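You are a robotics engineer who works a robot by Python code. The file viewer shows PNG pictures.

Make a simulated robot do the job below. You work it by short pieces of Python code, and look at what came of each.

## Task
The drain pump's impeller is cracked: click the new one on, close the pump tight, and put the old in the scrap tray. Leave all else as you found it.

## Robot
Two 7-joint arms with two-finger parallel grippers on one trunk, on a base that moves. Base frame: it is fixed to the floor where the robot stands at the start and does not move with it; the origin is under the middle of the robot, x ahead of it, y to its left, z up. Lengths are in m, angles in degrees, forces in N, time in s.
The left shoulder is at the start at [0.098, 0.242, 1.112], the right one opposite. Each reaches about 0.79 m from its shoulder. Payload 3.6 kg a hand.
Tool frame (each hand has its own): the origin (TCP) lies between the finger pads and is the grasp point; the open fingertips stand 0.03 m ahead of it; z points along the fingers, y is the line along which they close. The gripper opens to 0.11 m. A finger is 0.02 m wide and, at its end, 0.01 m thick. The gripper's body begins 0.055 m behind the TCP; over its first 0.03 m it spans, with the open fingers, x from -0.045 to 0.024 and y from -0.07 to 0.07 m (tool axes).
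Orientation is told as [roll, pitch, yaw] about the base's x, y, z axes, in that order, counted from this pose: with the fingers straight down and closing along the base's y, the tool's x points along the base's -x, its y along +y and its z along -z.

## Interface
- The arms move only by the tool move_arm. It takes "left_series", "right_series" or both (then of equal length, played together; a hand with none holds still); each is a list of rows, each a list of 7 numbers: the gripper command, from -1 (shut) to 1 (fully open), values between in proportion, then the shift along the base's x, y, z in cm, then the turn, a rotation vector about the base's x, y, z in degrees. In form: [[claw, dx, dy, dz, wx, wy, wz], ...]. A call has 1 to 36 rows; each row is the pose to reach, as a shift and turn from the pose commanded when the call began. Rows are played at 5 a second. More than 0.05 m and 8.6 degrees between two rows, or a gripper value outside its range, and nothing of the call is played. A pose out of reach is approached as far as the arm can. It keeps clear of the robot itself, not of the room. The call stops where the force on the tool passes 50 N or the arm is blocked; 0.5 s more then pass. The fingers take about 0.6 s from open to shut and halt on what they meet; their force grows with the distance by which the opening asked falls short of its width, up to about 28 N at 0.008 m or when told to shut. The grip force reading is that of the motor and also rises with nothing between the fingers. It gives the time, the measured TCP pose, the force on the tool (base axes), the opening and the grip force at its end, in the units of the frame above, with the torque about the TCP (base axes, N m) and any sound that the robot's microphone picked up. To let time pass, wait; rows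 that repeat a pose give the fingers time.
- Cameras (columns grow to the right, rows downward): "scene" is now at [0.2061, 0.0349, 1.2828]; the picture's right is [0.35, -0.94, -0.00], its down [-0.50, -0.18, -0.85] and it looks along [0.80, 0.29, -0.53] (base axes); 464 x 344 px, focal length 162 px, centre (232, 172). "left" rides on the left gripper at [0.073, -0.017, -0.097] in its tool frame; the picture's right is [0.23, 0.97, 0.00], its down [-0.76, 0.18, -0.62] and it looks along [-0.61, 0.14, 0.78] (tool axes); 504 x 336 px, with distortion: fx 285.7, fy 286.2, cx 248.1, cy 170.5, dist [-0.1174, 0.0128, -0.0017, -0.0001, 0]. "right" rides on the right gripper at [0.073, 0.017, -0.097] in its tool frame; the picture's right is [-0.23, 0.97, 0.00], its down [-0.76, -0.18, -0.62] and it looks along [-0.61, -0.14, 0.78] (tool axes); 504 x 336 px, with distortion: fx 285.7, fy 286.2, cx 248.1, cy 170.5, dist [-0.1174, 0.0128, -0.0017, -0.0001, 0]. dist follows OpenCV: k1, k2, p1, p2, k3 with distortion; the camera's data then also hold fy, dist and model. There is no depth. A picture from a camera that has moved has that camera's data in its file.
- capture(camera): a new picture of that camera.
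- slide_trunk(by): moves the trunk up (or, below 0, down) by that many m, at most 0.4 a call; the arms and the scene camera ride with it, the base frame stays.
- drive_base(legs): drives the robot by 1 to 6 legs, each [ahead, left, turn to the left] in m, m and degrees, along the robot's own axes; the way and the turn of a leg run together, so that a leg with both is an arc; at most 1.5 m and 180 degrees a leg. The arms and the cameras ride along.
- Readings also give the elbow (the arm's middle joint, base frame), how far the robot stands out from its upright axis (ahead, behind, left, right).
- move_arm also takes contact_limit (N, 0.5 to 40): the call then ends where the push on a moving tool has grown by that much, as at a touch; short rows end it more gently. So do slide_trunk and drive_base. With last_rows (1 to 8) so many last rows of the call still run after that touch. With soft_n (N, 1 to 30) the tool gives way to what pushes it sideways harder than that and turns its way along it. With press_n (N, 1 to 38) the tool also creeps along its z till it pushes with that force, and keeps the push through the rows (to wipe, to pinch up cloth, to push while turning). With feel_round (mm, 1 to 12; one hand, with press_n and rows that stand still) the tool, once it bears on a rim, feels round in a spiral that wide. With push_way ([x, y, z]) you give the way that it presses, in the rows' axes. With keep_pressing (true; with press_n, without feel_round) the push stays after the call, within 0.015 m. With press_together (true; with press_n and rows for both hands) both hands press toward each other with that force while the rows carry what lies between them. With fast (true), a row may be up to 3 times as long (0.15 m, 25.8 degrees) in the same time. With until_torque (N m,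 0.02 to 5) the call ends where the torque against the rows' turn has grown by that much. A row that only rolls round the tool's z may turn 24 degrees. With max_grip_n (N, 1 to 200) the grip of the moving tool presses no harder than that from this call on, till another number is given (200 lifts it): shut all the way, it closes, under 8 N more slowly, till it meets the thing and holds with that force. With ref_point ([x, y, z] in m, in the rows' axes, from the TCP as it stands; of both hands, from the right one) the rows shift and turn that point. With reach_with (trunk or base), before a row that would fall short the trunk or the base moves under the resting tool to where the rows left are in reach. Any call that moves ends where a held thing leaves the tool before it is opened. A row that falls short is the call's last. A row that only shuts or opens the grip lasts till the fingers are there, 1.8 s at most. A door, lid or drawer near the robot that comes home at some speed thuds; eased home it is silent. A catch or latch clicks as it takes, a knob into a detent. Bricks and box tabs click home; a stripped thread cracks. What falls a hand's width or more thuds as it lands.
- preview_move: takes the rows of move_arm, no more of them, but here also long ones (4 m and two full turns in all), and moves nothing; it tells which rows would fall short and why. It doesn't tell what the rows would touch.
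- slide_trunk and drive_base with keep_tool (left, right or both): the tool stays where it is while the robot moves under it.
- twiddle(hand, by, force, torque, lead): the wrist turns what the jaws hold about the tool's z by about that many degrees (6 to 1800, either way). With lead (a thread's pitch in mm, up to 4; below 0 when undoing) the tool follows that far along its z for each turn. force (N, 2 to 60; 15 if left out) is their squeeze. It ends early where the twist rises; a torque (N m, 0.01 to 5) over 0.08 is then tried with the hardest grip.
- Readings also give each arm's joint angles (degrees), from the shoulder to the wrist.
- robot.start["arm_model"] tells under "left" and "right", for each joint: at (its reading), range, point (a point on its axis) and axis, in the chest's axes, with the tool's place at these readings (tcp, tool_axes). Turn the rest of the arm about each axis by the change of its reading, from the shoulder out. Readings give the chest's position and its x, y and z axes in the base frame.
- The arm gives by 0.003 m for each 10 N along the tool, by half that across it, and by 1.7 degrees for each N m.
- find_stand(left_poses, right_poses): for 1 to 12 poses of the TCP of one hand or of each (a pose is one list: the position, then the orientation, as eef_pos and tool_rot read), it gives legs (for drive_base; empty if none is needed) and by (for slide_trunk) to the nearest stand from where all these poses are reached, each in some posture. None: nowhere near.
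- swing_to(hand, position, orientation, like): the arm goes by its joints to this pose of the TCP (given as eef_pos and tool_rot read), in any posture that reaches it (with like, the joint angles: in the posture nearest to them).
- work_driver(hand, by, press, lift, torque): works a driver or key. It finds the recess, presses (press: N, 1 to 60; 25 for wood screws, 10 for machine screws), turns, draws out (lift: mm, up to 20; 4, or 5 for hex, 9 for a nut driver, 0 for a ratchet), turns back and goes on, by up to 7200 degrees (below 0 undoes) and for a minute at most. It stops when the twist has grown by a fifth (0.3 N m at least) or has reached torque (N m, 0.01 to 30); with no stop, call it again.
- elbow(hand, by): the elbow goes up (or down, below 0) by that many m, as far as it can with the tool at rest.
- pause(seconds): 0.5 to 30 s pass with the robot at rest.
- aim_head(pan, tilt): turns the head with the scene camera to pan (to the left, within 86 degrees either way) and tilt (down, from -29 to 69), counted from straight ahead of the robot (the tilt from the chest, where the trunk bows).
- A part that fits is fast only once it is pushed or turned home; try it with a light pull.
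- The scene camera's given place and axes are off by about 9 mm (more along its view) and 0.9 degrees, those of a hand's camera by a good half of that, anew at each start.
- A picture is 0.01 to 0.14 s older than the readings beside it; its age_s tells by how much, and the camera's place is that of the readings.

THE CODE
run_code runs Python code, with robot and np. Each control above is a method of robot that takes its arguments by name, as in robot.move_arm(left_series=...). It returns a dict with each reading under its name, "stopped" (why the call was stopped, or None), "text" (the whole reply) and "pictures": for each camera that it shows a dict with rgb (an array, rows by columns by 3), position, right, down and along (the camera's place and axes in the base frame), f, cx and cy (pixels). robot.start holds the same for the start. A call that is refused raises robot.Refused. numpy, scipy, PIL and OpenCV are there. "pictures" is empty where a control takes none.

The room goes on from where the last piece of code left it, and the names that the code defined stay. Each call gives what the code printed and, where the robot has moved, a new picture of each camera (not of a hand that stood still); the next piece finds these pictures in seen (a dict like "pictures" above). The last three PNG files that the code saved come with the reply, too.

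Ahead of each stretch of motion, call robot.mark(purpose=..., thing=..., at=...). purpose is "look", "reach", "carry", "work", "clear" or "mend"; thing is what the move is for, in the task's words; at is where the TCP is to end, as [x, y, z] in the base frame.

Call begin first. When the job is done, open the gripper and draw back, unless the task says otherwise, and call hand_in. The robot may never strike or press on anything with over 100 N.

Request:
begin()

```text
The code runs in /workdir/runs/start0.
clock: 0.0
left_eef_pos: [0.3518, 0.215, 1.1538]
left_tool_rot: [-0.2, 0.1, 0.1]
left_wrist_force: [0.4, 0.3, 0.0]
left_ft_torque: [-0.01, -0.02, 0.0]
left_gripper_width: 0.1099
left_grasp_force: 0.1
left_joint angles: [132.8, 51.7, -75.4, 121.5, -107.9, 142.9, -156.6]
left_elbow: [0.2792, 0.4702, 1.2269]
right_eef_pos: [0.3348, -0.0929, 1.1412]
right_tool_rot: [0.0, 0.1, 0.0]
right_wrist_force: [-0.2, -1.4, -0.6]
right_ft_torque: [0.0, -0.01, 0.0]
right_gripper_width: 0.1103
right_grasp_force: 0.0
right_joint angles: [131.3, 29.9, -74.5, 119.0, -98.2, 127.4, -128.7]
right_elbow: [0.3427, -0.3718, 1.2569]
trunk travel left (down, up): [-0.229, 0.534]
robot x, y, heading: [-0.0026, 0.0009, -0.3]
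stands out: [0.417, 0.27, 0.537, 0.439]
chest position: [0.0796, 0.0006, 1.1156]
chest axes: [[0.9758, 0.0, -0.2189], [0.0, 1.0, -0.0001], [0.2189, 0.0001, 0.9758]]
head pan, tilt: [20.3, 32.0]
at 0 s; pictures: scene, right, left
```

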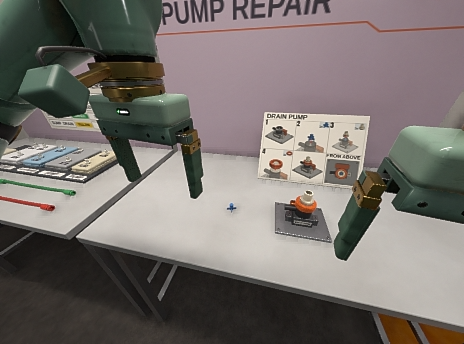

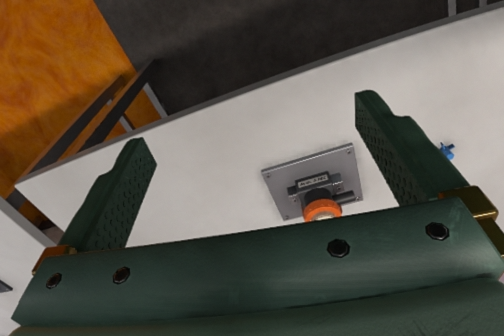

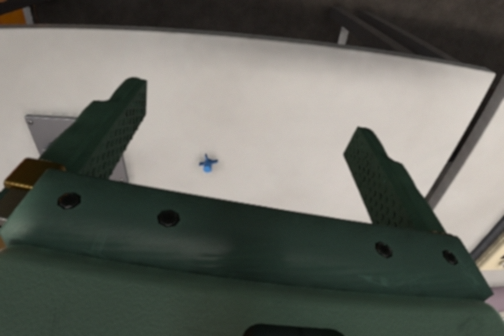

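```python
from PIL import Image
import cv2, json
def save(a,name,box=None,s=3):
    im=Image.fromarray(np.asarray(a).astype(np.uint8))
    if box: im=im.crop(box)
    im=im.resize((int(im.width*s),int(im.height*s)),Image.LANCZOS)
    im.save(name)
st=robot.start
print(st.keys())
for k,p in st['pictures'].items():
    print(k,{a:b for a,b in p.items() if a!='rgb'})
print(st['arm_model'])
P=st['pictures']
save(P['scene']['rgb'],'a.png',(250,105,380,195),8)
save(P['scene']['rgb'],'b.png',(210,170,350,260),7)
save(P['scene']['rgb'],'c.png',None,2.5)
```

```text
dict_keys(['stopped', 'text', 'clock', 'left_eef_pos', 'left_tool_rot', 'left_wrist_force', 'left_ft_torque', 'left_gripper_width', 'left_grasp_force', 'left_joint angles', 'left_elbow', 'right_eef_pos', 'right_tool_rot', 'right_wrist_force', 'right_ft_torque', 'right_gripper_width', 'right_grasp_force', 'right_joint angles', 'right_elbow', 'trunk travel left (down, up)', 'robot x, y, heading', 'stands out', 'chest position', 'chest axes', 'head pan, tilt', 'pictures', 'arm_model'])
scene {'position': array([0.2061, 0.0349, 1.2828]), 'right': array([ 3.473e-01, -9.378e-01, -1.000e-04]), 'down': array([-0.4973, -0.184 , -0.8479]), 'along': array([ 0.7951,  0.2945, -0.5302]), 'f': 162.0, 'cx': 232.0, 'cy': 172.0, 'age_s': 0.137}
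right {'position': array([ 0.2647, -0.0772,  1.2383]), 'right': array([2.270e-01, 9.739e-01, 9.000e-04]), 'down': array([ 0.7624, -0.1783,  0.6222]), 'along': array([ 0.606 , -0.1406, -0.7829]), 'f': 285.7, 'cx': 248.1, 'cy': 170.5, 'fy': 286.2, 'dist': array([-1.174e-01,  1.280e-02, -1.700e-03, -1.000e-04,  0.000e+00]), 'model': 'radial', 'age_s': 0.127}
left {'position': array([0.2792, 0.1974, 1.2512]), 'right': array([-2.280e-01,  9.737e-01, -4.000e-04]), 'down': array([0.7614, 0.1784, 0.6232]), 'along': array([ 0.6069,  0.1418, -0.782 ]), 'f': 285.7, 'cx': 248.1, 'cy': 170.5, 'fy': 286.2, 'dist': array([-1.174e-01,  1.280e-02, -1.700e-03, -1.000e-04,  0.000e+00]), 'model': 'radial', 'age_s': 0.119}
{'left': {'at': [132.84, 51.74, -75.38, 121.51, -107.9, 142.92, -156.59], 'range': [[-66.0, 170.0], [-23.0, 147.0], [-147.0, 147.0], [2.0, 144.0], [-164.0, 164.0], [-164.0, 164.0], [-172.0, 172.0]], 'point': [[0.0193, 0.1736, 0.0002], [0.0193, 0.2416, 0.0002], [0.0618, 0.3151, 0.0396], [0.1722, 0.4691, 0.1521], [0.1977, 0.3946, 0.2081], [0.2156, 0.2142, 0.2822], [0.2276, 0.2141, 0.2285]], 'axis': [[0.0, -1.0, -0.0001], [-0.6803, -0.0001, 0.7329], [-0.4539, -0.7851, -0.4214], [0.8036, -0.1563, -0.5744], [-0.0911, 0.9213, -0.3781], [0.2253, 0.7959, 0.562], [-0.2183, 0.0011, 0.9759]], 'slides': [False, False, False, False, False, False, False], 'tcp': [0.2571, 0.214, 0.0968], 'tool_axes': [[-0.9759, -0.0019, -0.2183], [-0.0016, 1.0, -0.0015], [0.2183, -0.0011, -0.9759]]}, 'right': {'at': [131.31, 29.88, -74.48, 119.01, -98.24, 127.35, -128.72], 'range': [[-66.0, 170.0], [-23.0, 147.0], [-147.0, 147.0], [2.0, 144.0], [-164.0, 164.0], [-164.0, 164.0], [-172.0, 172.0]], 'point': [[0.0193, -0.1738, 0.0002], [0.0193, -0.2418, 0.0001], [0.0803, -0.2884, 0.0538], [0.2278, -0.3728, 0.1939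], [0.2327, -0.2841, 0.232], [0.2024, -0.0937, 0.2663], [0.2144, -0.0937, 0.2126]], 'axis': [[0.0, -1.0, -0.0001], [0.6605, 0.0001, -0.7508], [0.6511, -0.4982, 0.5727], [-0.7365, -0.232, 0.6355], [-0.1551, 0.9722, 0.1752], [-0.5505, 0.5412, -0.6357], [0.2183, 0.0001, -0.9759]], 'slides': [False, False, False, False, False, False, False], 'tcp': [0.2438, -0.0937, 0.0809], 'tool_axes': [[-0.9759, -0.0008, -0.2183], [-0.0008, 1.0, -0.0001], [0.2183, 0.0001, -0.9759]]}}
at 0 s; pictures: a.png, b.png, c.png
```

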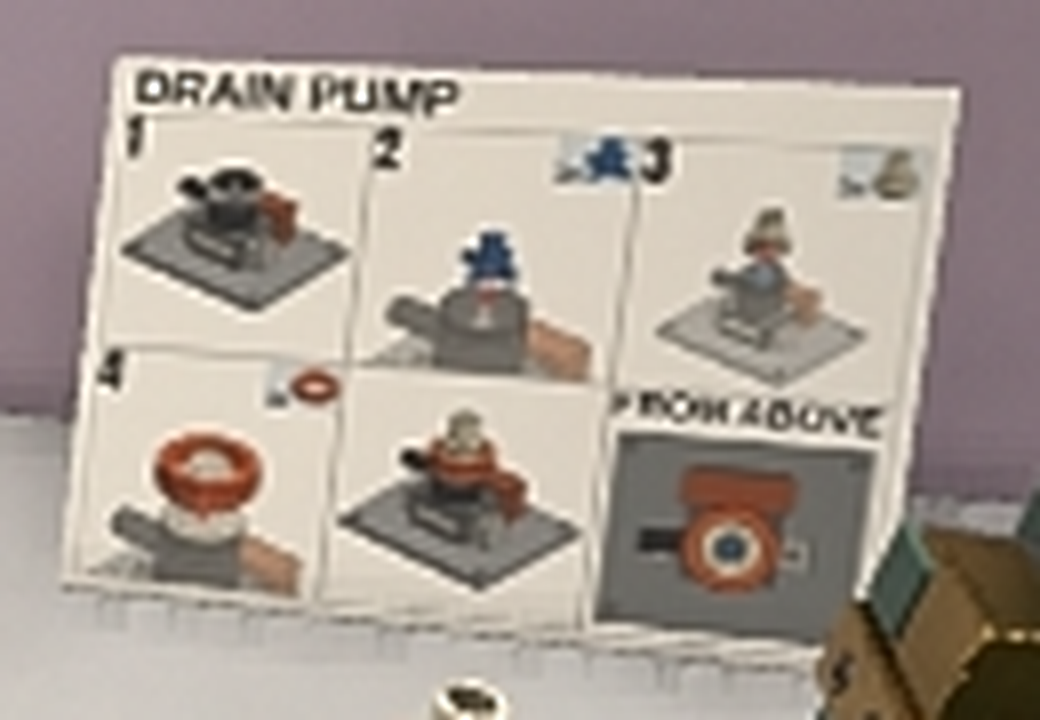

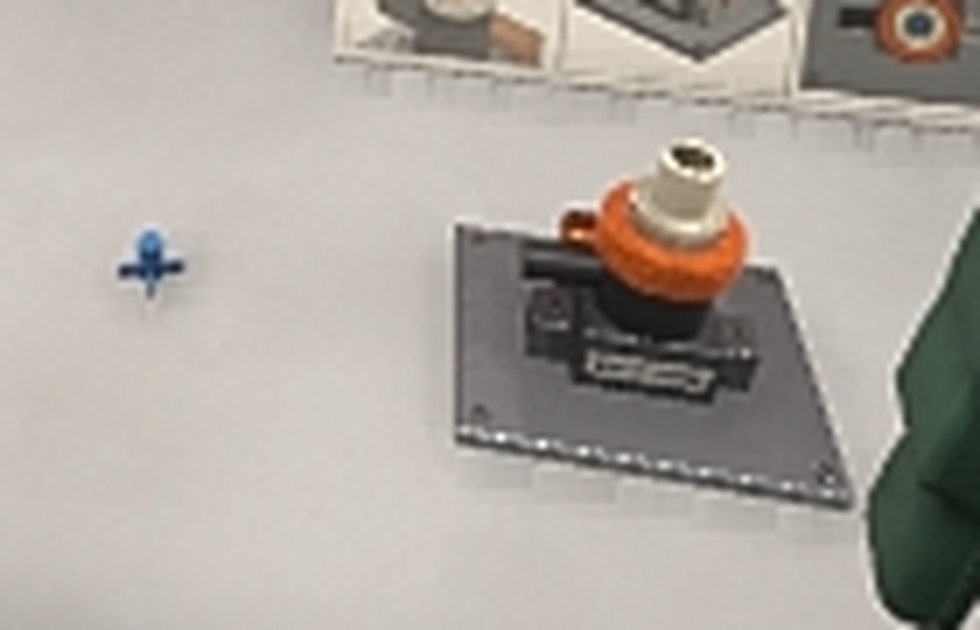

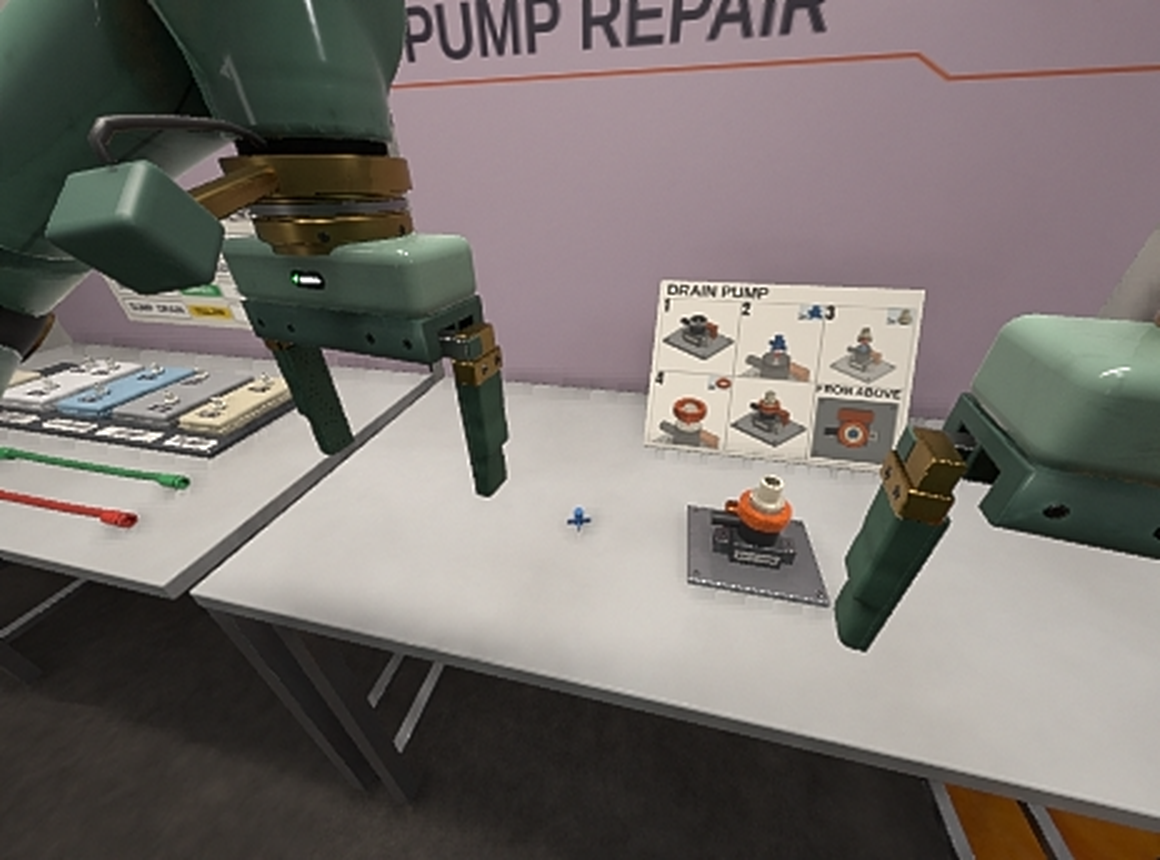

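```python
def ray(p,u,v):
    f=p['f']; fy=p.get('fy',f)
    if 'dist' in p:
        K=np.array([[f,0,p['cx']],[0,fy,p['cy']],[0,0,1]])
        x,y=cv2.undistortPoints(np.array([[[u,v]]],float),K,np.array(p['dist'],float))[0,0]
    else:
        x=(u-p['cx'])/f; y=(v-p['cy'])/fy
    d=np.array(p['along'])+x*np.array(p['right'])+y*np.array(p['down'])
    return np.array(p['position'],float),d/np.linalg.norm(d)
def proj(p,X):
    X=np.atleast_2d(np.array(X,float))
    d=X-np.array(p['position'])
    c=np.stack([d@p['right'],d@p['down'],d@p['along']],1)
    f=p['f']; fy=p.get('fy',f)
    K=np.array([[f,0,p['cx']],[0,fy,p['cy']],[0,0,1]])
    uv,_=cv2.projectPoints(c,np.zeros(3),np.zeros(3),K,np.array(p.get('dist',np.zeros(5)),float))
    return uv[:,0,:].squeeze()
def onz(p,u,v,z):
    o,d=ray(p,u,v); return o+d*(z-o[2])/d[2]
def tri(obs):
    A=np.zeros((3,3));b=np.zeros(3);R=[]
    for p,u,v in obs:
        o,d=ray(p,u,v);M=np.eye(3)-np.outer(d,d);A+=M;b+=M@o;R.append((o,M))
    X=np.linalg.solve(A,b)
    return X,[round(float(np.linalg.norm(M@(X-o))),4) for o,M in R]
np.set_printoptions(precision=4,suppress=True)
print('imp',tri([(P['scene'],231.5,207),(P['left'],207.5,163.5),(P['right'],448,152)]))
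print('plate near left',tri([(P['scene'],275.2,232),(P['right'],353,144)]))
print('plate near right',tri([(P['scene'],331.7,241.5),(P['right'],261,170),(P['left'],25,115)]))
robot.mark(purpose='look',thing='scrap tray',at=list(st['right_eef_pos']))
r=robot.aim_head(pan=-20,tilt=35)
print(r['text'])
save(P['right']['rgb'],'a.png',(240,120,400,240),6)
```

```text
imp (array([0.5921, 0.1908, 0.8662]), [0.0134, 0.0119, 0.0019])
plate near left (array([0.5239, 0.0229, 0.8941]), [0.0048, 0.0048])
plate near right (array([ 0.5675, -0.1262,  0.8573]), [0.0147, 0.0037, 0.0111])
clock: 1.5
left_eef_pos: [0.3518, 0.2148, 1.1542]
left_tool_rot: [-0.2, 0.1, 0.1]
left_wrist_force: [0.5, -0.2, 1.0]
left_ft_torque: [-0.01, -0.02, 0.01]
left_gripper_width: 0.1099
left_grasp_force: 0.1
left_joint angles: [132.9, 51.7, -75.4, 121.4, -107.9, 143.0, -156.6]
left_elbow: [0.2792, 0.4702, 1.2269]
right_eef_pos: [0.335, -0.0929, 1.1414]
right_tool_rot: [0.0, 0.1, 0.1]
right_wrist_force: [-0.7, 1.2, 0.1]
right_ft_torque: [0.02, -0.02, 0.02]
right_gripper_width: 0.1103
right_grasp_force: 0.0
right_joint angles: [131.3, 29.9, -74.5, 118.9, -98.2, 127.4, -128.8]
right_elbow: [0.3427, -0.3718, 1.2569]
trunk travel left (down, up): [-0.229, 0.534]
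robot x, y, heading: [-0.0026, 0.0009, -0.3]
stands out: [0.417, 0.27, 0.537, 0.439]
chest position: [0.0796, 0.0006, 1.1156]
chest axes: [[0.9757, 0.0, -0.2189], [0.0, 1.0, -0.0001], [0.2189, 0.0001, 0.9757]]
head pan, tilt: [-19.9, 34.9]
at 1 s; pictures: scene, a.png
```

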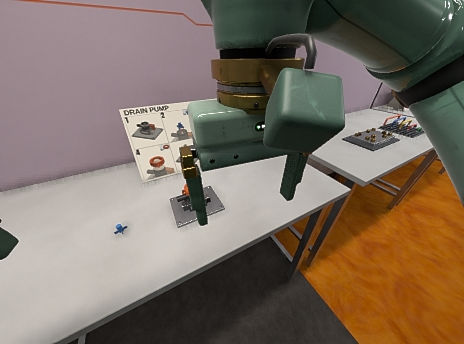

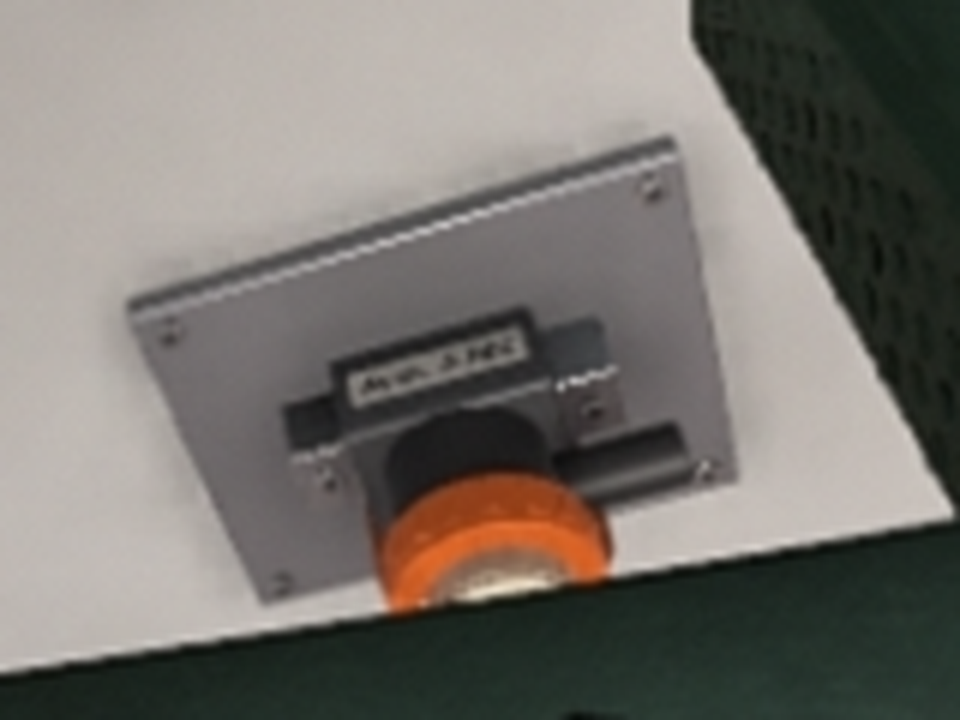

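```python
S2=seen['scene']
print({a:b for a,b in S2.items() if a!='rgb'})
save(S2['rgb'],'a.png',(100,90,380,260),4)
print('imp',tri([(P['left'],207.5,163.5),(P['right'],448,152)]))
print('plate near right',tri([(P['right'],261.5,171.5),(P['left'],26,116)]))
for z in (0.85,0.86,0.87):
    print(z,[onz(P['right'],u,v,z) for u,v in [(261.5,171.5),(353,145),(363,200),(284,220.5)]])
    print([onz(P['scene'],u,v,z) for u,v in [(331.7,241),(275.2,231.5),(275.2,202),(321,208.5)]])
    print('table',[onz(P['scene'],u,v,z) for u,v in [(76,237),(463,322),(200,153),(370,167)]],[onz(S2,u,v,z) for u,v in [(350,190),(50,343)]])
    print('table L',[onz(P['left'],u,v,z) for u,v in [(492,72),(30,28)]],[onz(P['right'],u,v,z) for u,v in [(16,185),(500,10)]])
```

```text
{'position': array([ 0.2047, -0.0335,  1.2777]), 'right': array([-0.3403, -0.9403,  0.0002]), 'down': array([-0.5384,  0.1947, -0.8199]), 'along': array([ 0.7709, -0.2791, -0.5726]), 'f': 162.0, 'cx': 232.0, 'cy': 172.0, 'age_s': 0.113}
imp (array([0.591 , 0.1962, 0.8589]), [0.005, 0.005])
plate near right (array([ 0.5701, -0.1244,  0.8466]), [0.0041, 0.0041])
0.85 [array([ 0.5727, -0.1247,  0.85  ]), array([0.5526, 0.0335, 0.85  ]), array([0.6871, 0.0532, 0.85  ]), array([ 0.708 , -0.1054,  0.85  ])]
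[array([ 0.5931, -0.1404,  0.85  ]), array([0.5687, 0.023 , 0.85  ]), array([0.7072, 0.0414, 0.85  ]), array([ 0.7304, -0.1224,  0.85  ])]
table [array([0.336 , 0.5937, 0.85  ]), array([ 0.4791, -0.3642,  0.85  ]), array([0.9947, 0.5386, 0.85  ]), array([ 1.1559, -0.3932,  0.85  ])] [array([ 0.5033, -0.6409,  0.85  ]), array([0.3786, 0.2588, 0.85  ])]
table L [array([0.3167, 0.5927, 0.85  ]), array([ 0.4141, -0.0831,  0.85  ])] [array([ 0.4971, -0.604 ,  0.85  ]), array([0.3767, 0.2429, 0.85  ])]
0.86 [array([ 0.5648, -0.1235,  0.86  ]), array([0.5452, 0.0307, 0.86  ]), array([0.6762, 0.0498, 0.86  ]), array([ 0.6966, -0.1046,  0.86  ])]
[array([ 0.5841, -0.1363,  0.86  ]), array([0.5603, 0.0233, 0.86  ]), array([0.6956, 0.0413, 0.86  ]), array([ 0.7183, -0.1188,  0.86  ])]
table [array([0.333 , 0.5808, 0.86  ]), array([ 0.4728, -0.355 ,  0.86  ]), array([0.9765, 0.527 , 0.86  ]), array([ 1.1339, -0.3833,  0.86  ])] [array([ 0.4963, -0.6267,  0.86  ]), array([0.3746, 0.2519, 0.86  ])]
table L [array([0.3158, 0.5828, 0.86  ]), array([ 0.4107, -0.0762,  0.86  ])] [array([ 0.4911, -0.5904,  0.86  ]), array([0.3738, 0.2346, 0.86  ])]
0.87 [array([ 0.5569, -0.1223,  0.87  ]), array([0.5378, 0.0278, 0.87  ]), array([0.6654, 0.0465, 0.87  ]), array([ 0.6852, -0.1039,  0.87  ])]
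[array([ 0.5752, -0.1323,  0.87  ]), array([0.5519, 0.0235, 0.87  ]), array([0.684 , 0.0411, 0.87  ]), array([ 0.7062, -0.1151,  0.87  ])]
table [array([0.33  , 0.5679, 0.87  ]), array([ 0.4665, -0.3458,  0.87  ]), array([0.9582, 0.5154, 0.87  ]), array([ 1.112 , -0.3735,  0.87  ])] [array([ 0.4893, -0.6125,  0.87  ]), array([0.3705, 0.2451, 0.87  ])]
table L [array([0.3148, 0.573 , 0.87  ]), array([ 0.4074, -0.0692,  0.87  ])] [array([ 0.4851, -0.5768,  0.87  ]), array([0.3709, 0.2264, 0.87  ])]
at 1 s; pictures: a.png
```

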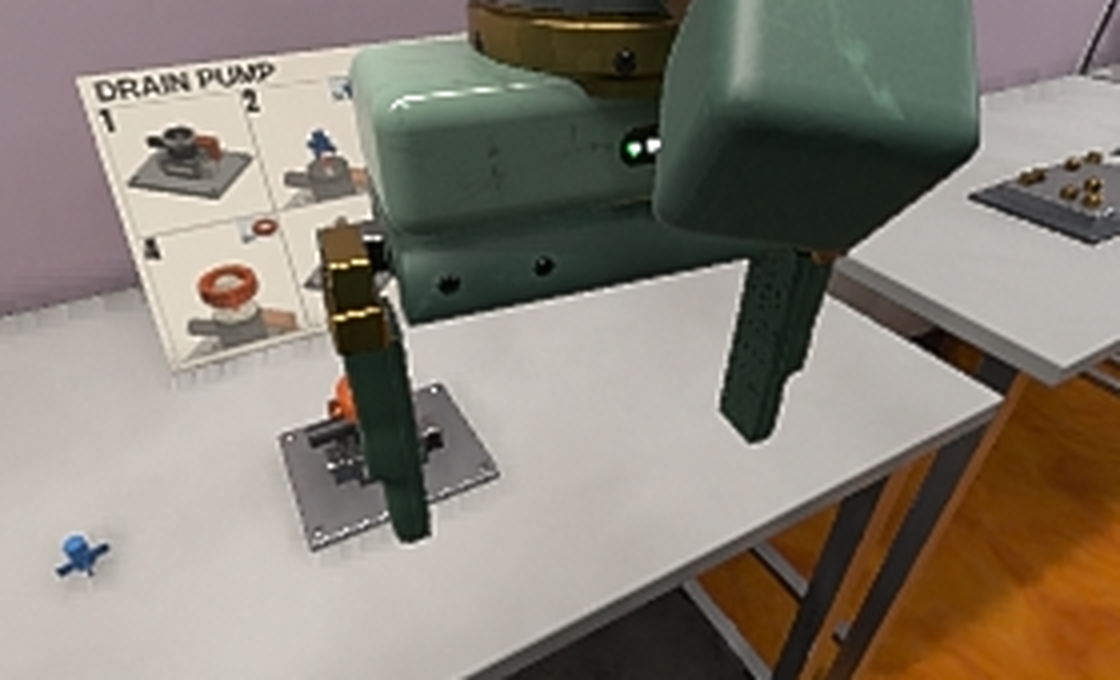

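```python
from scipy.spatial.transform import Rotation as Rot, Slerp
R0=np.diag([-1.,1,-1])
def RM(rpy): return Rot.from_euler('xyz',rpy,degrees=True)
last=r
def pose(h,r=None):
    r=r or last
    return np.array(r[h+'_eef_pos'],float),np.array(r[h+'_tool_rot'],float)
def claw(w): return float(np.clip(w/0.11*2-1,-1,1))
def brief(r,hs=('left','right')):
    print('t',r['clock'],'stopped:',r['stopped'])
    for h in hs:
        print(' ',h,'pos',r[h+'_eef_pos'],'rot',r[h+'_tool_rot'],'F',r[h+'_wrist_force'],'T',r[h+'_ft_torque'],'w',r[h+'_gripper_width'],'g',r[h+'_grasp_force'],'\n    q',r[h+'_joint angles'],'elbow',r[h+'_elbow'])
    known=('clock','left_','right_','trunk travel','robot x','stands out','chest','head pan')
    for l in r['text'].split('\n'):
        if not l.startswith(known): print('  >>',l)
def path(h,wps,step=0.03,astep=7.0,n=None,start=None,c0=None,smooth=True):
    """wps: list of (pos,rpy,claw). eased rows through the waypoints"""
    p0,o0=start if start is not None else pose(h)
    if c0 is None: c0=wps[0][2]
    ps=[np.array(p0,float)]+[np.array(w[0],float) for w in wps]
    rs=[RM(o0)]+[RM(w[1]) for w in wps]
    cs=[c0]+[w[2] for w in wps]
    L=[max(np.linalg.norm(ps[i+1]-ps[i])/step,np.degrees((rs[i+1]*rs[i].inv()).magnitude())/astep,0.3) for i in range(len(wps))]
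    S=np.concatenate([[0],np.cumsum(L)])
    if n is None: n=int(min(36,max(2,np.ceil(S[-1]*1.25)+1)))
    t=np.arange(1,n+1)/n
    a=0.2
    e=np.where(t<a,t**2/(2*a),np.where(t>1-a,(1-a)-(1-t)**2/(2*a),t-a/2))/(1-a) if smooth else t
    s=np.clip(e*S[-1],0,S[-1])
    sl=Slerp(S,Rot.concatenate(rs))
    rows=[]
    for x in s:
        p=np.array([np.interp(x,S,[q[k] for q in ps]) for k in range(3)])
        w=(sl(x)*rs[0].inv()).as_rotvec(degrees=True)
        rows.append([float(np.interp(x,S,cs))]+list(map(float,(p-ps[0])*100))+list(map(float,w)))
    return rows
print('ring',tri([(P['scene'],306.3,202),(P['right'],323,221)]))
for z in (0.94,0.95,0.96,0.97,0.98): print(z,onz(P['scene'],309,192.5,z))
rows=path('right',[([0.615,-0.04,1.06],[0,0,8],1)])
pv=robot.preview_move(right_series=rows);print(pv['text'])
```

```text
ring (array([ 0.592, -0.042,  0.97 ]), [0.0042, 0.0042])
0.94 [ 0.6885 -0.0589  0.94  ]
0.95 [ 0.6745 -0.0562  0.95  ]
0.96 [ 0.6604 -0.0535  0.96  ]
0.97 [ 0.6463 -0.0507  0.97  ]
0.98 [ 0.6322 -0.048   0.98  ]
right hand would fall short: row 12, 13, 14 (row 12: joint 7 at its end (1 is at the shoulder); short by 0.009 m and 0.0 degrees; another posture of the arm reaches the last pose; with reach_with the robot looks for a place from which the rows are in reach)
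at 1 s; pictures: scene
```

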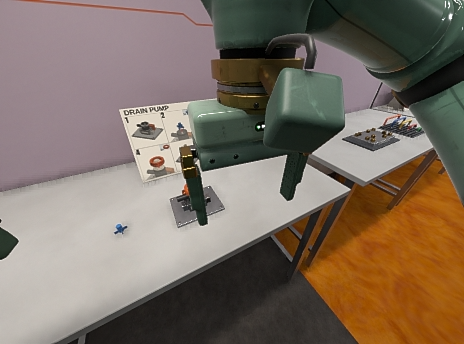

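```python
tgt=[0.612,-0.04,1.07]
rows=path('right',[(tgt,[0,0,-100],1)])
pv=robot.preview_move(right_series=rows);print(pv['text'])
if 'short' not in pv['text']:
    robot.mark(purpose='reach',thing='pump ring',at=tgt)
    last=robot.move_arm(right_series=rows);brief(last)
```

```text
every row is in reach
t 5.7 stopped: None
  left pos [0.3517, 0.2148, 1.1542] rot [-0.2, 0.1, 0.1] F [-0.5, 0.6, 0.3] T [0.02, 0.0, 0.02] w 0.1099 g 0.2 
    q [132.8, 51.7, -75.4, 121.5, -107.9, 142.9, -156.6] elbow [0.2792, 0.4702, 1.2269]
  right pos [0.6121, -0.041, 1.0695] rot [-0.3, -0.2, -99.7] F [-0.5, 0.0, 0.0] T [-0.02, 0.01, 0.0] w 0.1103 g 0.1 
    q [119.6, 2.3, -92.2, 48.0, -120.2, 125.2, -77.6] elbow [0.3982, -0.2249, 1.2015]
  >> right joints allow a turn about the tool's z of: [260.0, -90.0]
at 6 s; pictures: scene, right
```

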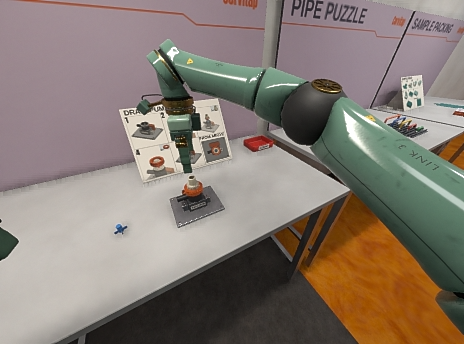

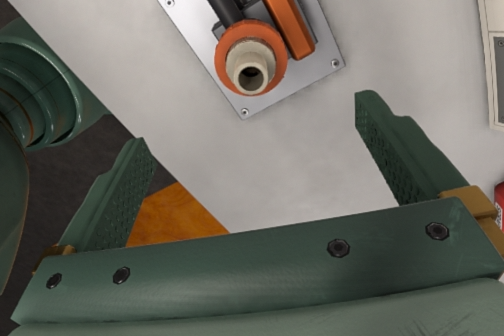

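```python
S3=seen['scene'];R1=seen['right']
print({a:b for a,b in R1.items() if a!='rgb'})
save(S3['rgb'],'a.png',(160,120,290,235),8)
save(R1['rgb'],'b.png',(150,0,360,130),5)
print('tray',[onz(S3,u,v,0.85) for u,v in [(253,152),(273,146)]])
print(last['text'])
```

```text
{'position': array([0.6425, 0.0284, 1.1658]), 'right': array([ 0.921 , -0.3896, -0.0042]), 'down': array([-0.3012, -0.7185,  0.6269]), 'along': array([-0.2472, -0.5762, -0.7791]), 'f': 285.7, 'cx': 248.1, 'cy': 170.5, 'fy': 286.2, 'dist': array([-0.1174,  0.0128, -0.0017, -0.0001,  0.    ]), 'model': 'radial', 'age_s': 0.11}
tray [array([ 0.925 , -0.4198,  0.85  ]), array([ 0.9532, -0.5661,  0.85  ])]
clock: 5.7
left_eef_pos: [0.3517, 0.2148, 1.1542]
left_tool_rot: [-0.2, 0.1, 0.1]
left_wrist_force: [-0.5, 0.6, 0.3]
left_ft_torque: [0.02, 0.0, 0.02]
left_gripper_width: 0.1099
left_grasp_force: 0.2
left_joint angles: [132.8, 51.7, -75.4, 121.5, -107.9, 142.9, -156.6]
left_elbow: [0.2792, 0.4702, 1.2269]
right_eef_pos: [0.6121, -0.041, 1.0695]
right_tool_rot: [-0.3, -0.2, -99.7]
right_wrist_force: [-0.5, 0.0, 0.0]
right_ft_torque: [-0.02, 0.01, 0.0]
right_gripper_width: 0.1103
right_grasp_force: 0.1
right_joint angles: [119.6, 2.3, -92.2, 48.0, -120.2, 125.2, -77.6]
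right_elbow: [0.3982, -0.2249, 1.2015]
right joints allow a turn about the tool's z of: [260.0, -90.0]
trunk travel left (down, up): [-0.229, 0.534]
robot x, y, heading: [-0.0026, 0.0009, -0.3]
stands out: [0.683, 0.27, 0.537, 0.3]
chest position: [0.0794, 0.0006, 1.116]
chest axes: [[0.9759, 0.0, -0.2184], [0.0, 1.0, -0.0001], [0.2184, 0.0001, 0.9759]]
head pan, tilt: [-19.9, 34.9]
at 6 s; pictures: a.png, b.png
```

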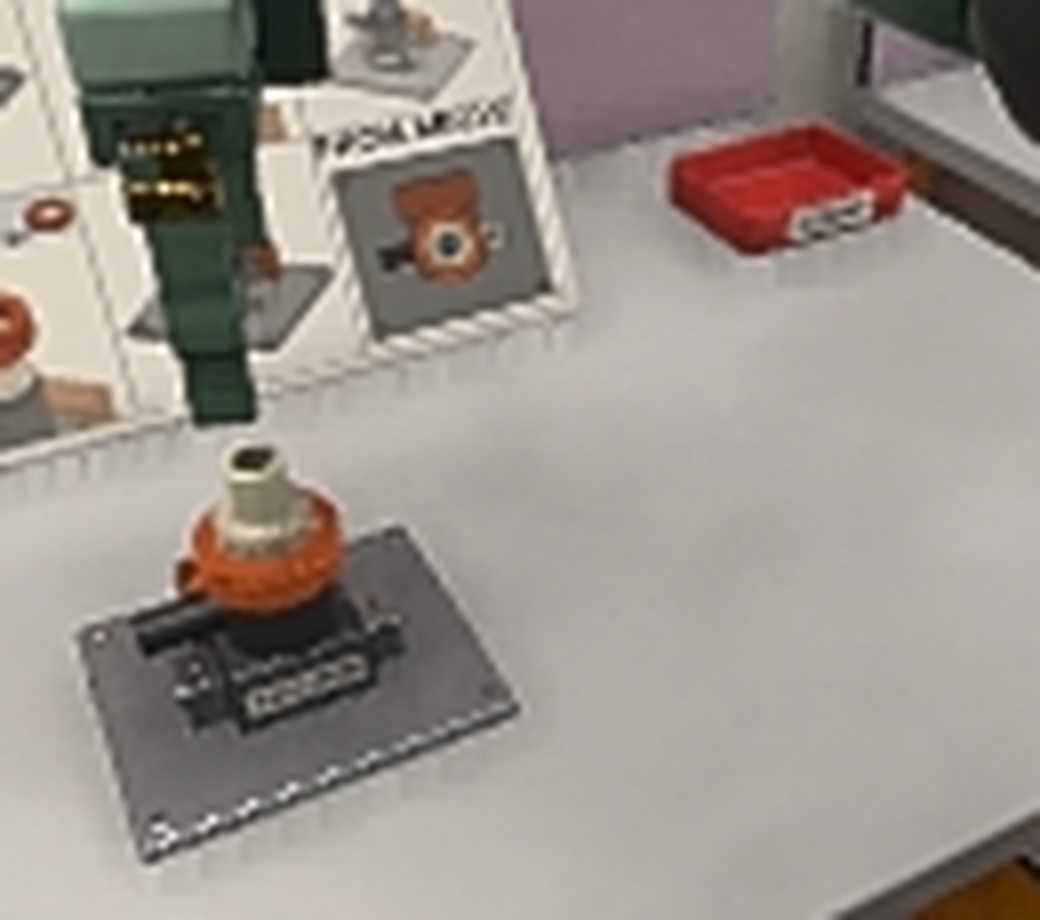

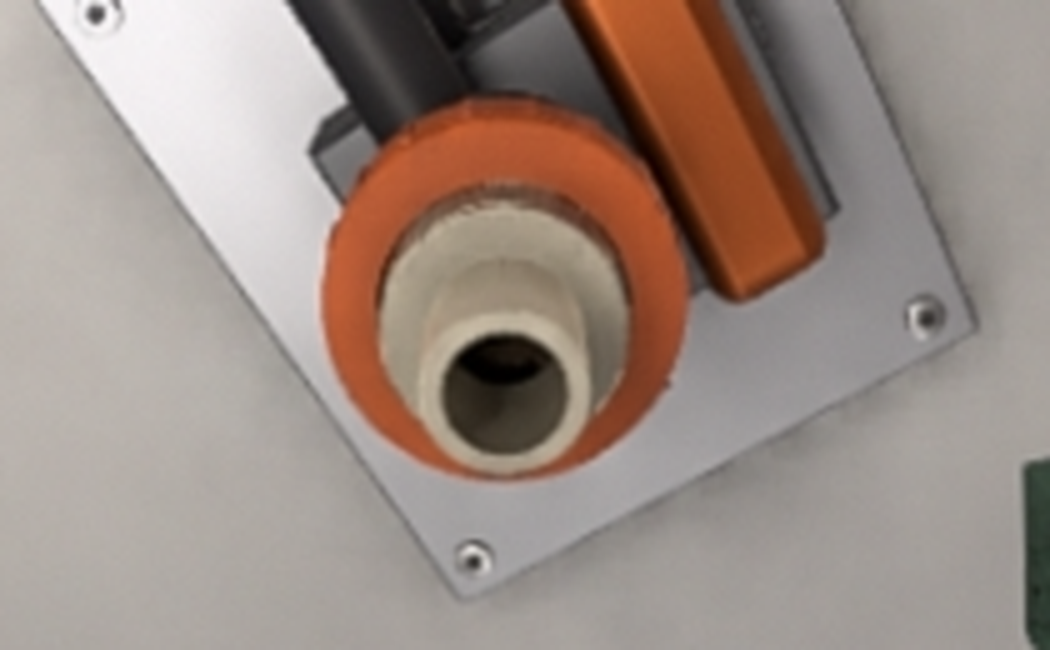

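```python
from scipy.optimize import least_squares
def corr(p,e):
    A=np.stack([p['right'],p['down'],p['along']],1).astype(float)
    U,_,Vt=np.linalg.svd(A);A=U@Vt
    A2=A@Rot.from_rotvec(e[3:]).as_matrix()
    q=dict(p);q['position']=np.array(p['position'])+A@e[:3]
    q['right'],q['down'],q['along']=A2[:,0],A2[:,1],A2[:,2]
    return q
def cu(box,s,x,y): return (box[0]+x/s-0.5,box[1]+y/s-0.5)
S1=P['scene'];Rs=P['right'];L0=P['left']
OBS=[]
def add(cam,p,box,s,d,sig=0.5):
    for k,(x,y) in d.items(): OBS.append((cam,p,k,np.array(cu(box,s,x,y)),sig))
add('right',Rs,(240,120),6,dict(sNR=(168,333),sNL=(651,188),sFL=(706,470),sFR=(279,583),cNR=(133,316),cNL=(679,152),cFL=(738,480),cFR=(263,604)))
add('right',R1,(150,0),5,dict(sNL=(97,13),sNR=(473,561),sFR=(926,317),cNR=(462,601),cFR=(976,326),spout=(505,393)))
add('scene',S3,(160,120),8,dict(cNL=(146,853),cNR=(519,703),cFR=(397,524),cFL=(76,632),spout=(254,459)))
add('scene',S1,(210,170),7,dict(cNL=(457,428),cNR=(853,495),cFR=(775,268),cFL=(456,225),spout=(692,158)))
save(L0['rgb'],'a.png',(10,60,250,200),5)
save(R1['rgb'],'b.png',(330,80,504,230),6)
save(R1['rgb'],'c.png',(20,120,194,270),6)
def BA(OBS,init=None,verbose=True):
    names=sorted({o[2] for o in OBS});cams=['scene','right','left']
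    X0=[]
    for k in names:
        ob=[(o[1],*o[3]) for o in OBS if o[2]==k]
        X0.append(tri(ob)[0] if len(ob)>1 else onz(*ob[0],0.86))
    def res(x):
        E={c:x[6*i:6*i+6] for i,c in enumerate(cams)};X={k:x[18+3*i:21+3*i] for i,k in enumerate(names)}
        r=[(proj(corr(p,E[c]),X[k])-uv)/sg for c,p,k,uv,sg in OBS]
        r.append(E['scene']/np.array([.004,.004,.008,.009,.009,.009]))
        for c in('right','left'): r.append(E[c]/np.array([.0025,.0025,.004,.005,.005,.005]))
        for pre in 'sc':
            zs=np.array([X[k][2] for k in names if len(k)==3 and k[0]==pre]);r.append((zs-zs.mean())/0.0002)
        return np.concatenate(r)
    s=least_squares(res,np.concatenate([np.zeros(18)]+X0),x_scale=0.001)
    C=np.sqrt(np.diag(np.linalg.pinv(s.jac.T@s.jac)))
    E={c:s.x[6*i:6*i+6] for i,c in enumerate(cams)};X={k:s.x[18+3*i:21+3*i] for i,k in enumerate(names)}
    if verbose:
        print('cost',s.cost,len(s.fun));print(E)
        for i,k in enumerate(names): print(k,X[k],C[18+3*i:21+3*i])
    return E,X
E,X=BA(OBS)
```

```text
cost 7.097025487966951 74
{'scene': array([-0.0051,  0.0036, -0.0042, -0.0102, -0.0113,  0.0058]), 'right': array([ 0.0001,  0.0005, -0.002 , -0.0023,  0.0015, -0.0019]), 'left': array([ 0., -0., -0.,  0., -0., -0.])}
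cFL [0.678  0.0514 0.8593] [0.002  0.0017 0.0034]
cFR [ 0.7    -0.1043  0.8593] [0.0015 0.0011 0.0034]
cNL [0.5466 0.0318 0.8593] [0.0013 0.0014 0.0034]
cNR [ 0.569  -0.124   0.8593] [0.0008 0.0008 0.0034]
sFL [0.6695 0.0403 0.8607] [0.0023 0.0019 0.0034]
sFR [ 0.6897 -0.0978  0.8607] [0.0015 0.0011 0.0034]
sNL [0.5559 0.0236 0.8607] [0.0011 0.0015 0.0034]
sNR [ 0.5761 -0.1145  0.8607] [0.0008 0.0008 0.0034]
spout [ 0.6158 -0.0377  0.9785] [0.0011 0.0012 0.0033]
at 6 s; pictures: a.png, b.png, c.png
```

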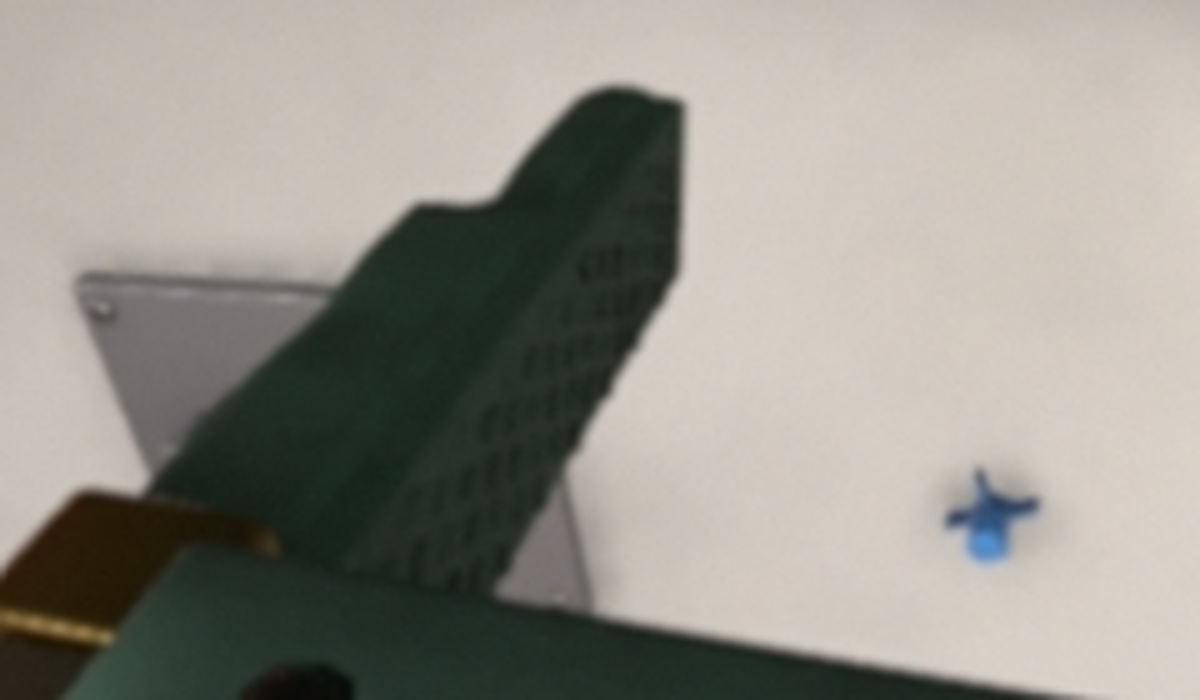

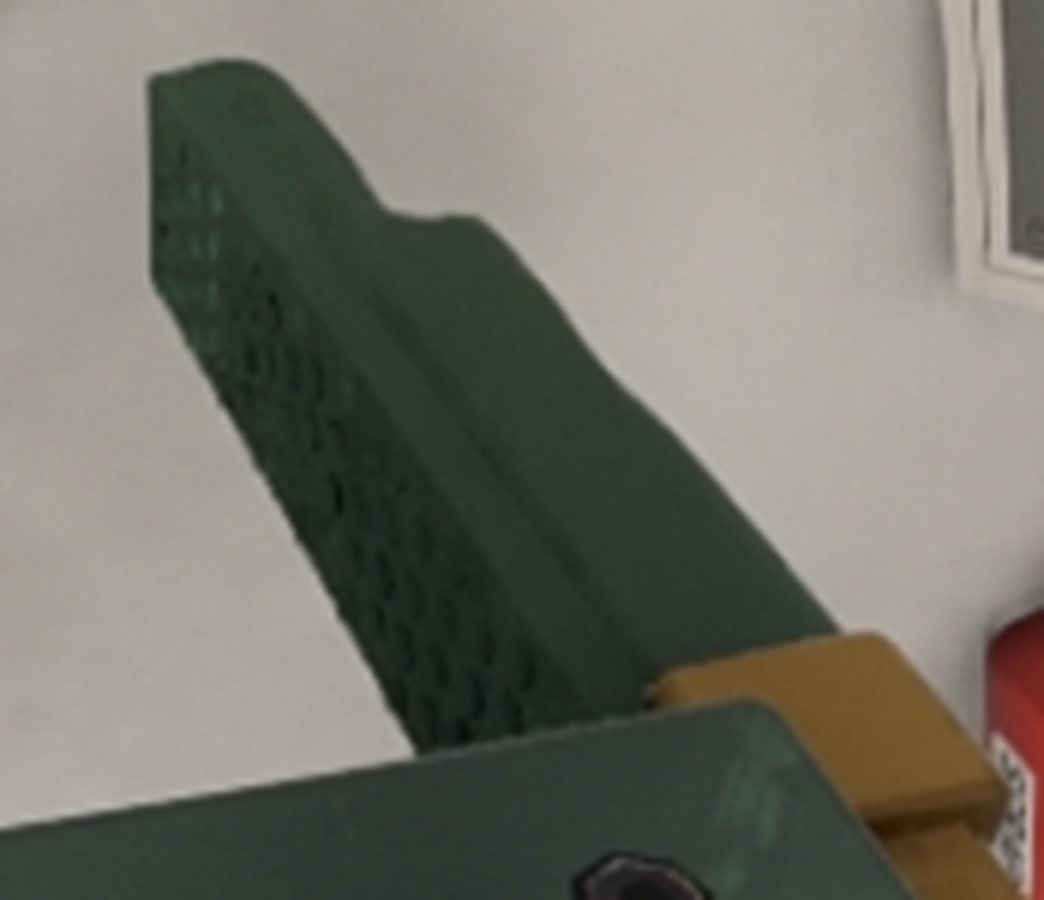

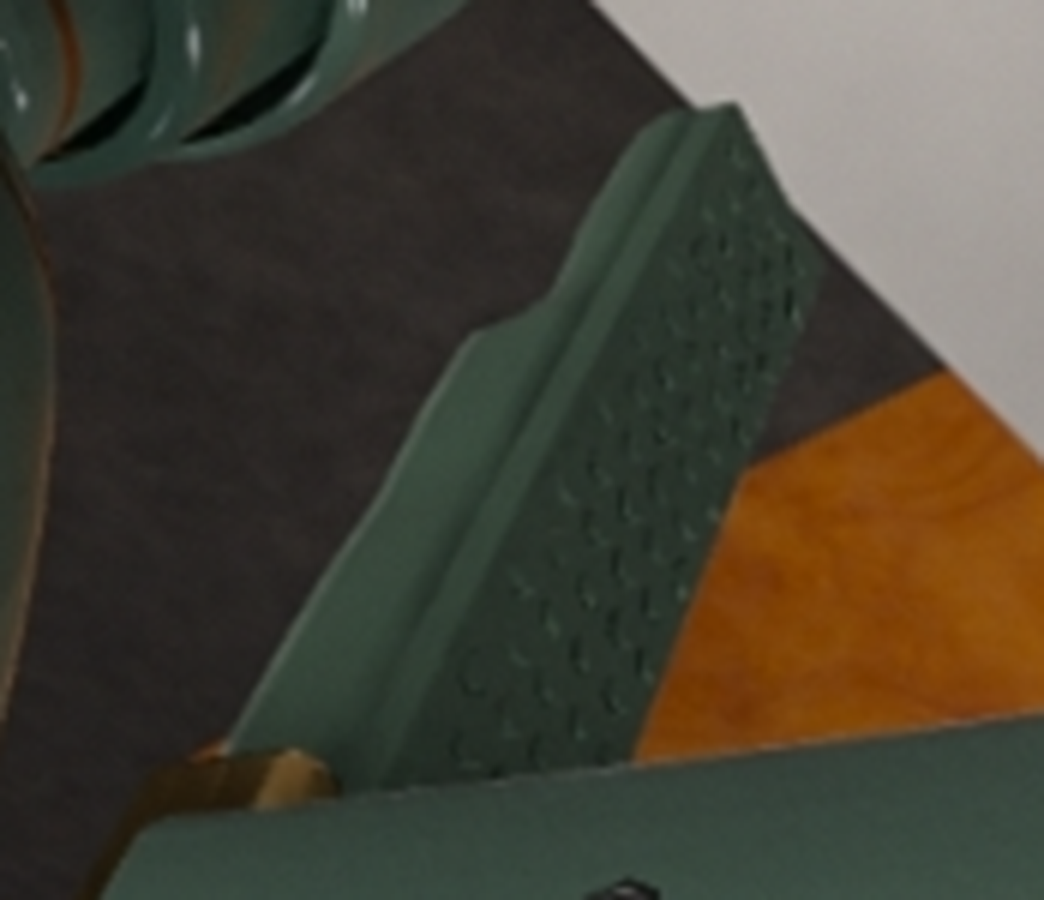

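```python
def toolcam(p,r,h):
    t,o=pose(h,r);M=RM(o).as_matrix()@R0
    q={k:v for k,v in p.items()};q['position']=M.T@(np.array(p['position'])-t)
    for k in('right','down','along'):q[k]=M.T@np.array(p[k])
    return q
TC={'right':toolcam(R1,last,'right'),'left':toolcam(L0,st,'left')}
for h in TC: print({k:TC[h][k] for k in('position','right','down','along')})
print({k:v for k,v in toolcam(Rs,st,'right').items() if k in('position','right','down','along')})
FT=[('right',(1,1),0.1103,cu((330,80),6,149,77)),('right',(-1,1),0.1103,cu((330,80),6,153,283)),('right',(1,-1),0.1103,cu((20,120),6,737,101)),('right',(-1,-1),0.1103,cu((20,120),6,826,260))]
for h,(sx,sy),w,uv in FT: print(uv,proj(TC[h],[sx*.01,sy*w/2,0.03]))
def overlay(p,circs,box,s,name,pts=()):
    im=Image.fromarray(np.asarray(p['rgb']).astype(np.uint8)).crop(box);im=np.array(im.resize((int(im.width*s),int(im.height*s)),Image.LANCZOS))
    th=np.linspace(0,2*np.pi,48,endpoint=False)
    cols=[(0,255,0),(0,200,255),(255,0,255),(255,255,0),(255,0,0),(0,0,255)]
    for i,(c,r_) in enumerate(circs):
        Q=np.array(c)+r_*np.stack([np.cos(th),np.sin(th),0*th],1)
        for u,v in proj(p,Q): cv2.circle(im,(int((u+.5-box[0])*s),int((v+.5-box[1])*s)),1,cols[i%6],-1)
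    for q in pts:
        u,v=proj(p,q);cv2.drawMarker(im,(int((u+.5-box[0])*s),int((v+.5-box[1])*s)),(255,0,0),cv2.MARKER_CROSS,9,1)
    Image.fromarray(im).save(name)
ax=X['spout'][:2]
cs=[([*ax,0.9785],0.0112),([*ax,0.944],0.0275),([*ax,0.930],0.0275)]
overlay(corr(R1,E['right']),cs,(190,0,330,110),7,'a.png')
overlay(corr(Rs,E['right']),cs,(280,160,370,230),10,'b.png')
overlay(corr(S3,E['scene']),cs,(165,165,230,230),14,'c.png')
```

```text
{'position': array([ 0.0732,  0.0178, -0.0967]), 'right': array([-0.2288,  0.9735, -0.0001]), 'down': array([-0.7612, -0.1791, -0.6233]), 'along': array([-0.6069, -0.1425,  0.782 ])}
{'position': array([ 0.0728, -0.0178, -0.0972]), 'right': array([ 0.2263,  0.9741, -0.0026]), 'down': array([-0.7606,  0.1749, -0.6251]), 'along': array([-0.6085,  0.1435,  0.7804])}
{'position': array([ 0.0703,  0.0157, -0.097 ]), 'right': array([-0.227 ,  0.9739, -0.0013]), 'down': array([-0.7613, -0.1783, -0.6235]), 'along': array([-0.6074, -0.1406,  0.7818])}
(354.3333333333333, 92.33333333333333) [355.2957  91.0969]
(355.0, 126.66666666666666) [355.7706 126.9822]
(142.33333333333331, 136.33333333333334) [140.7716 136.6025]
(157.16666666666666, 162.83333333333334) [156.3998 165.9215]
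at 6 s; pictures: a.png, b.png, c.png
```

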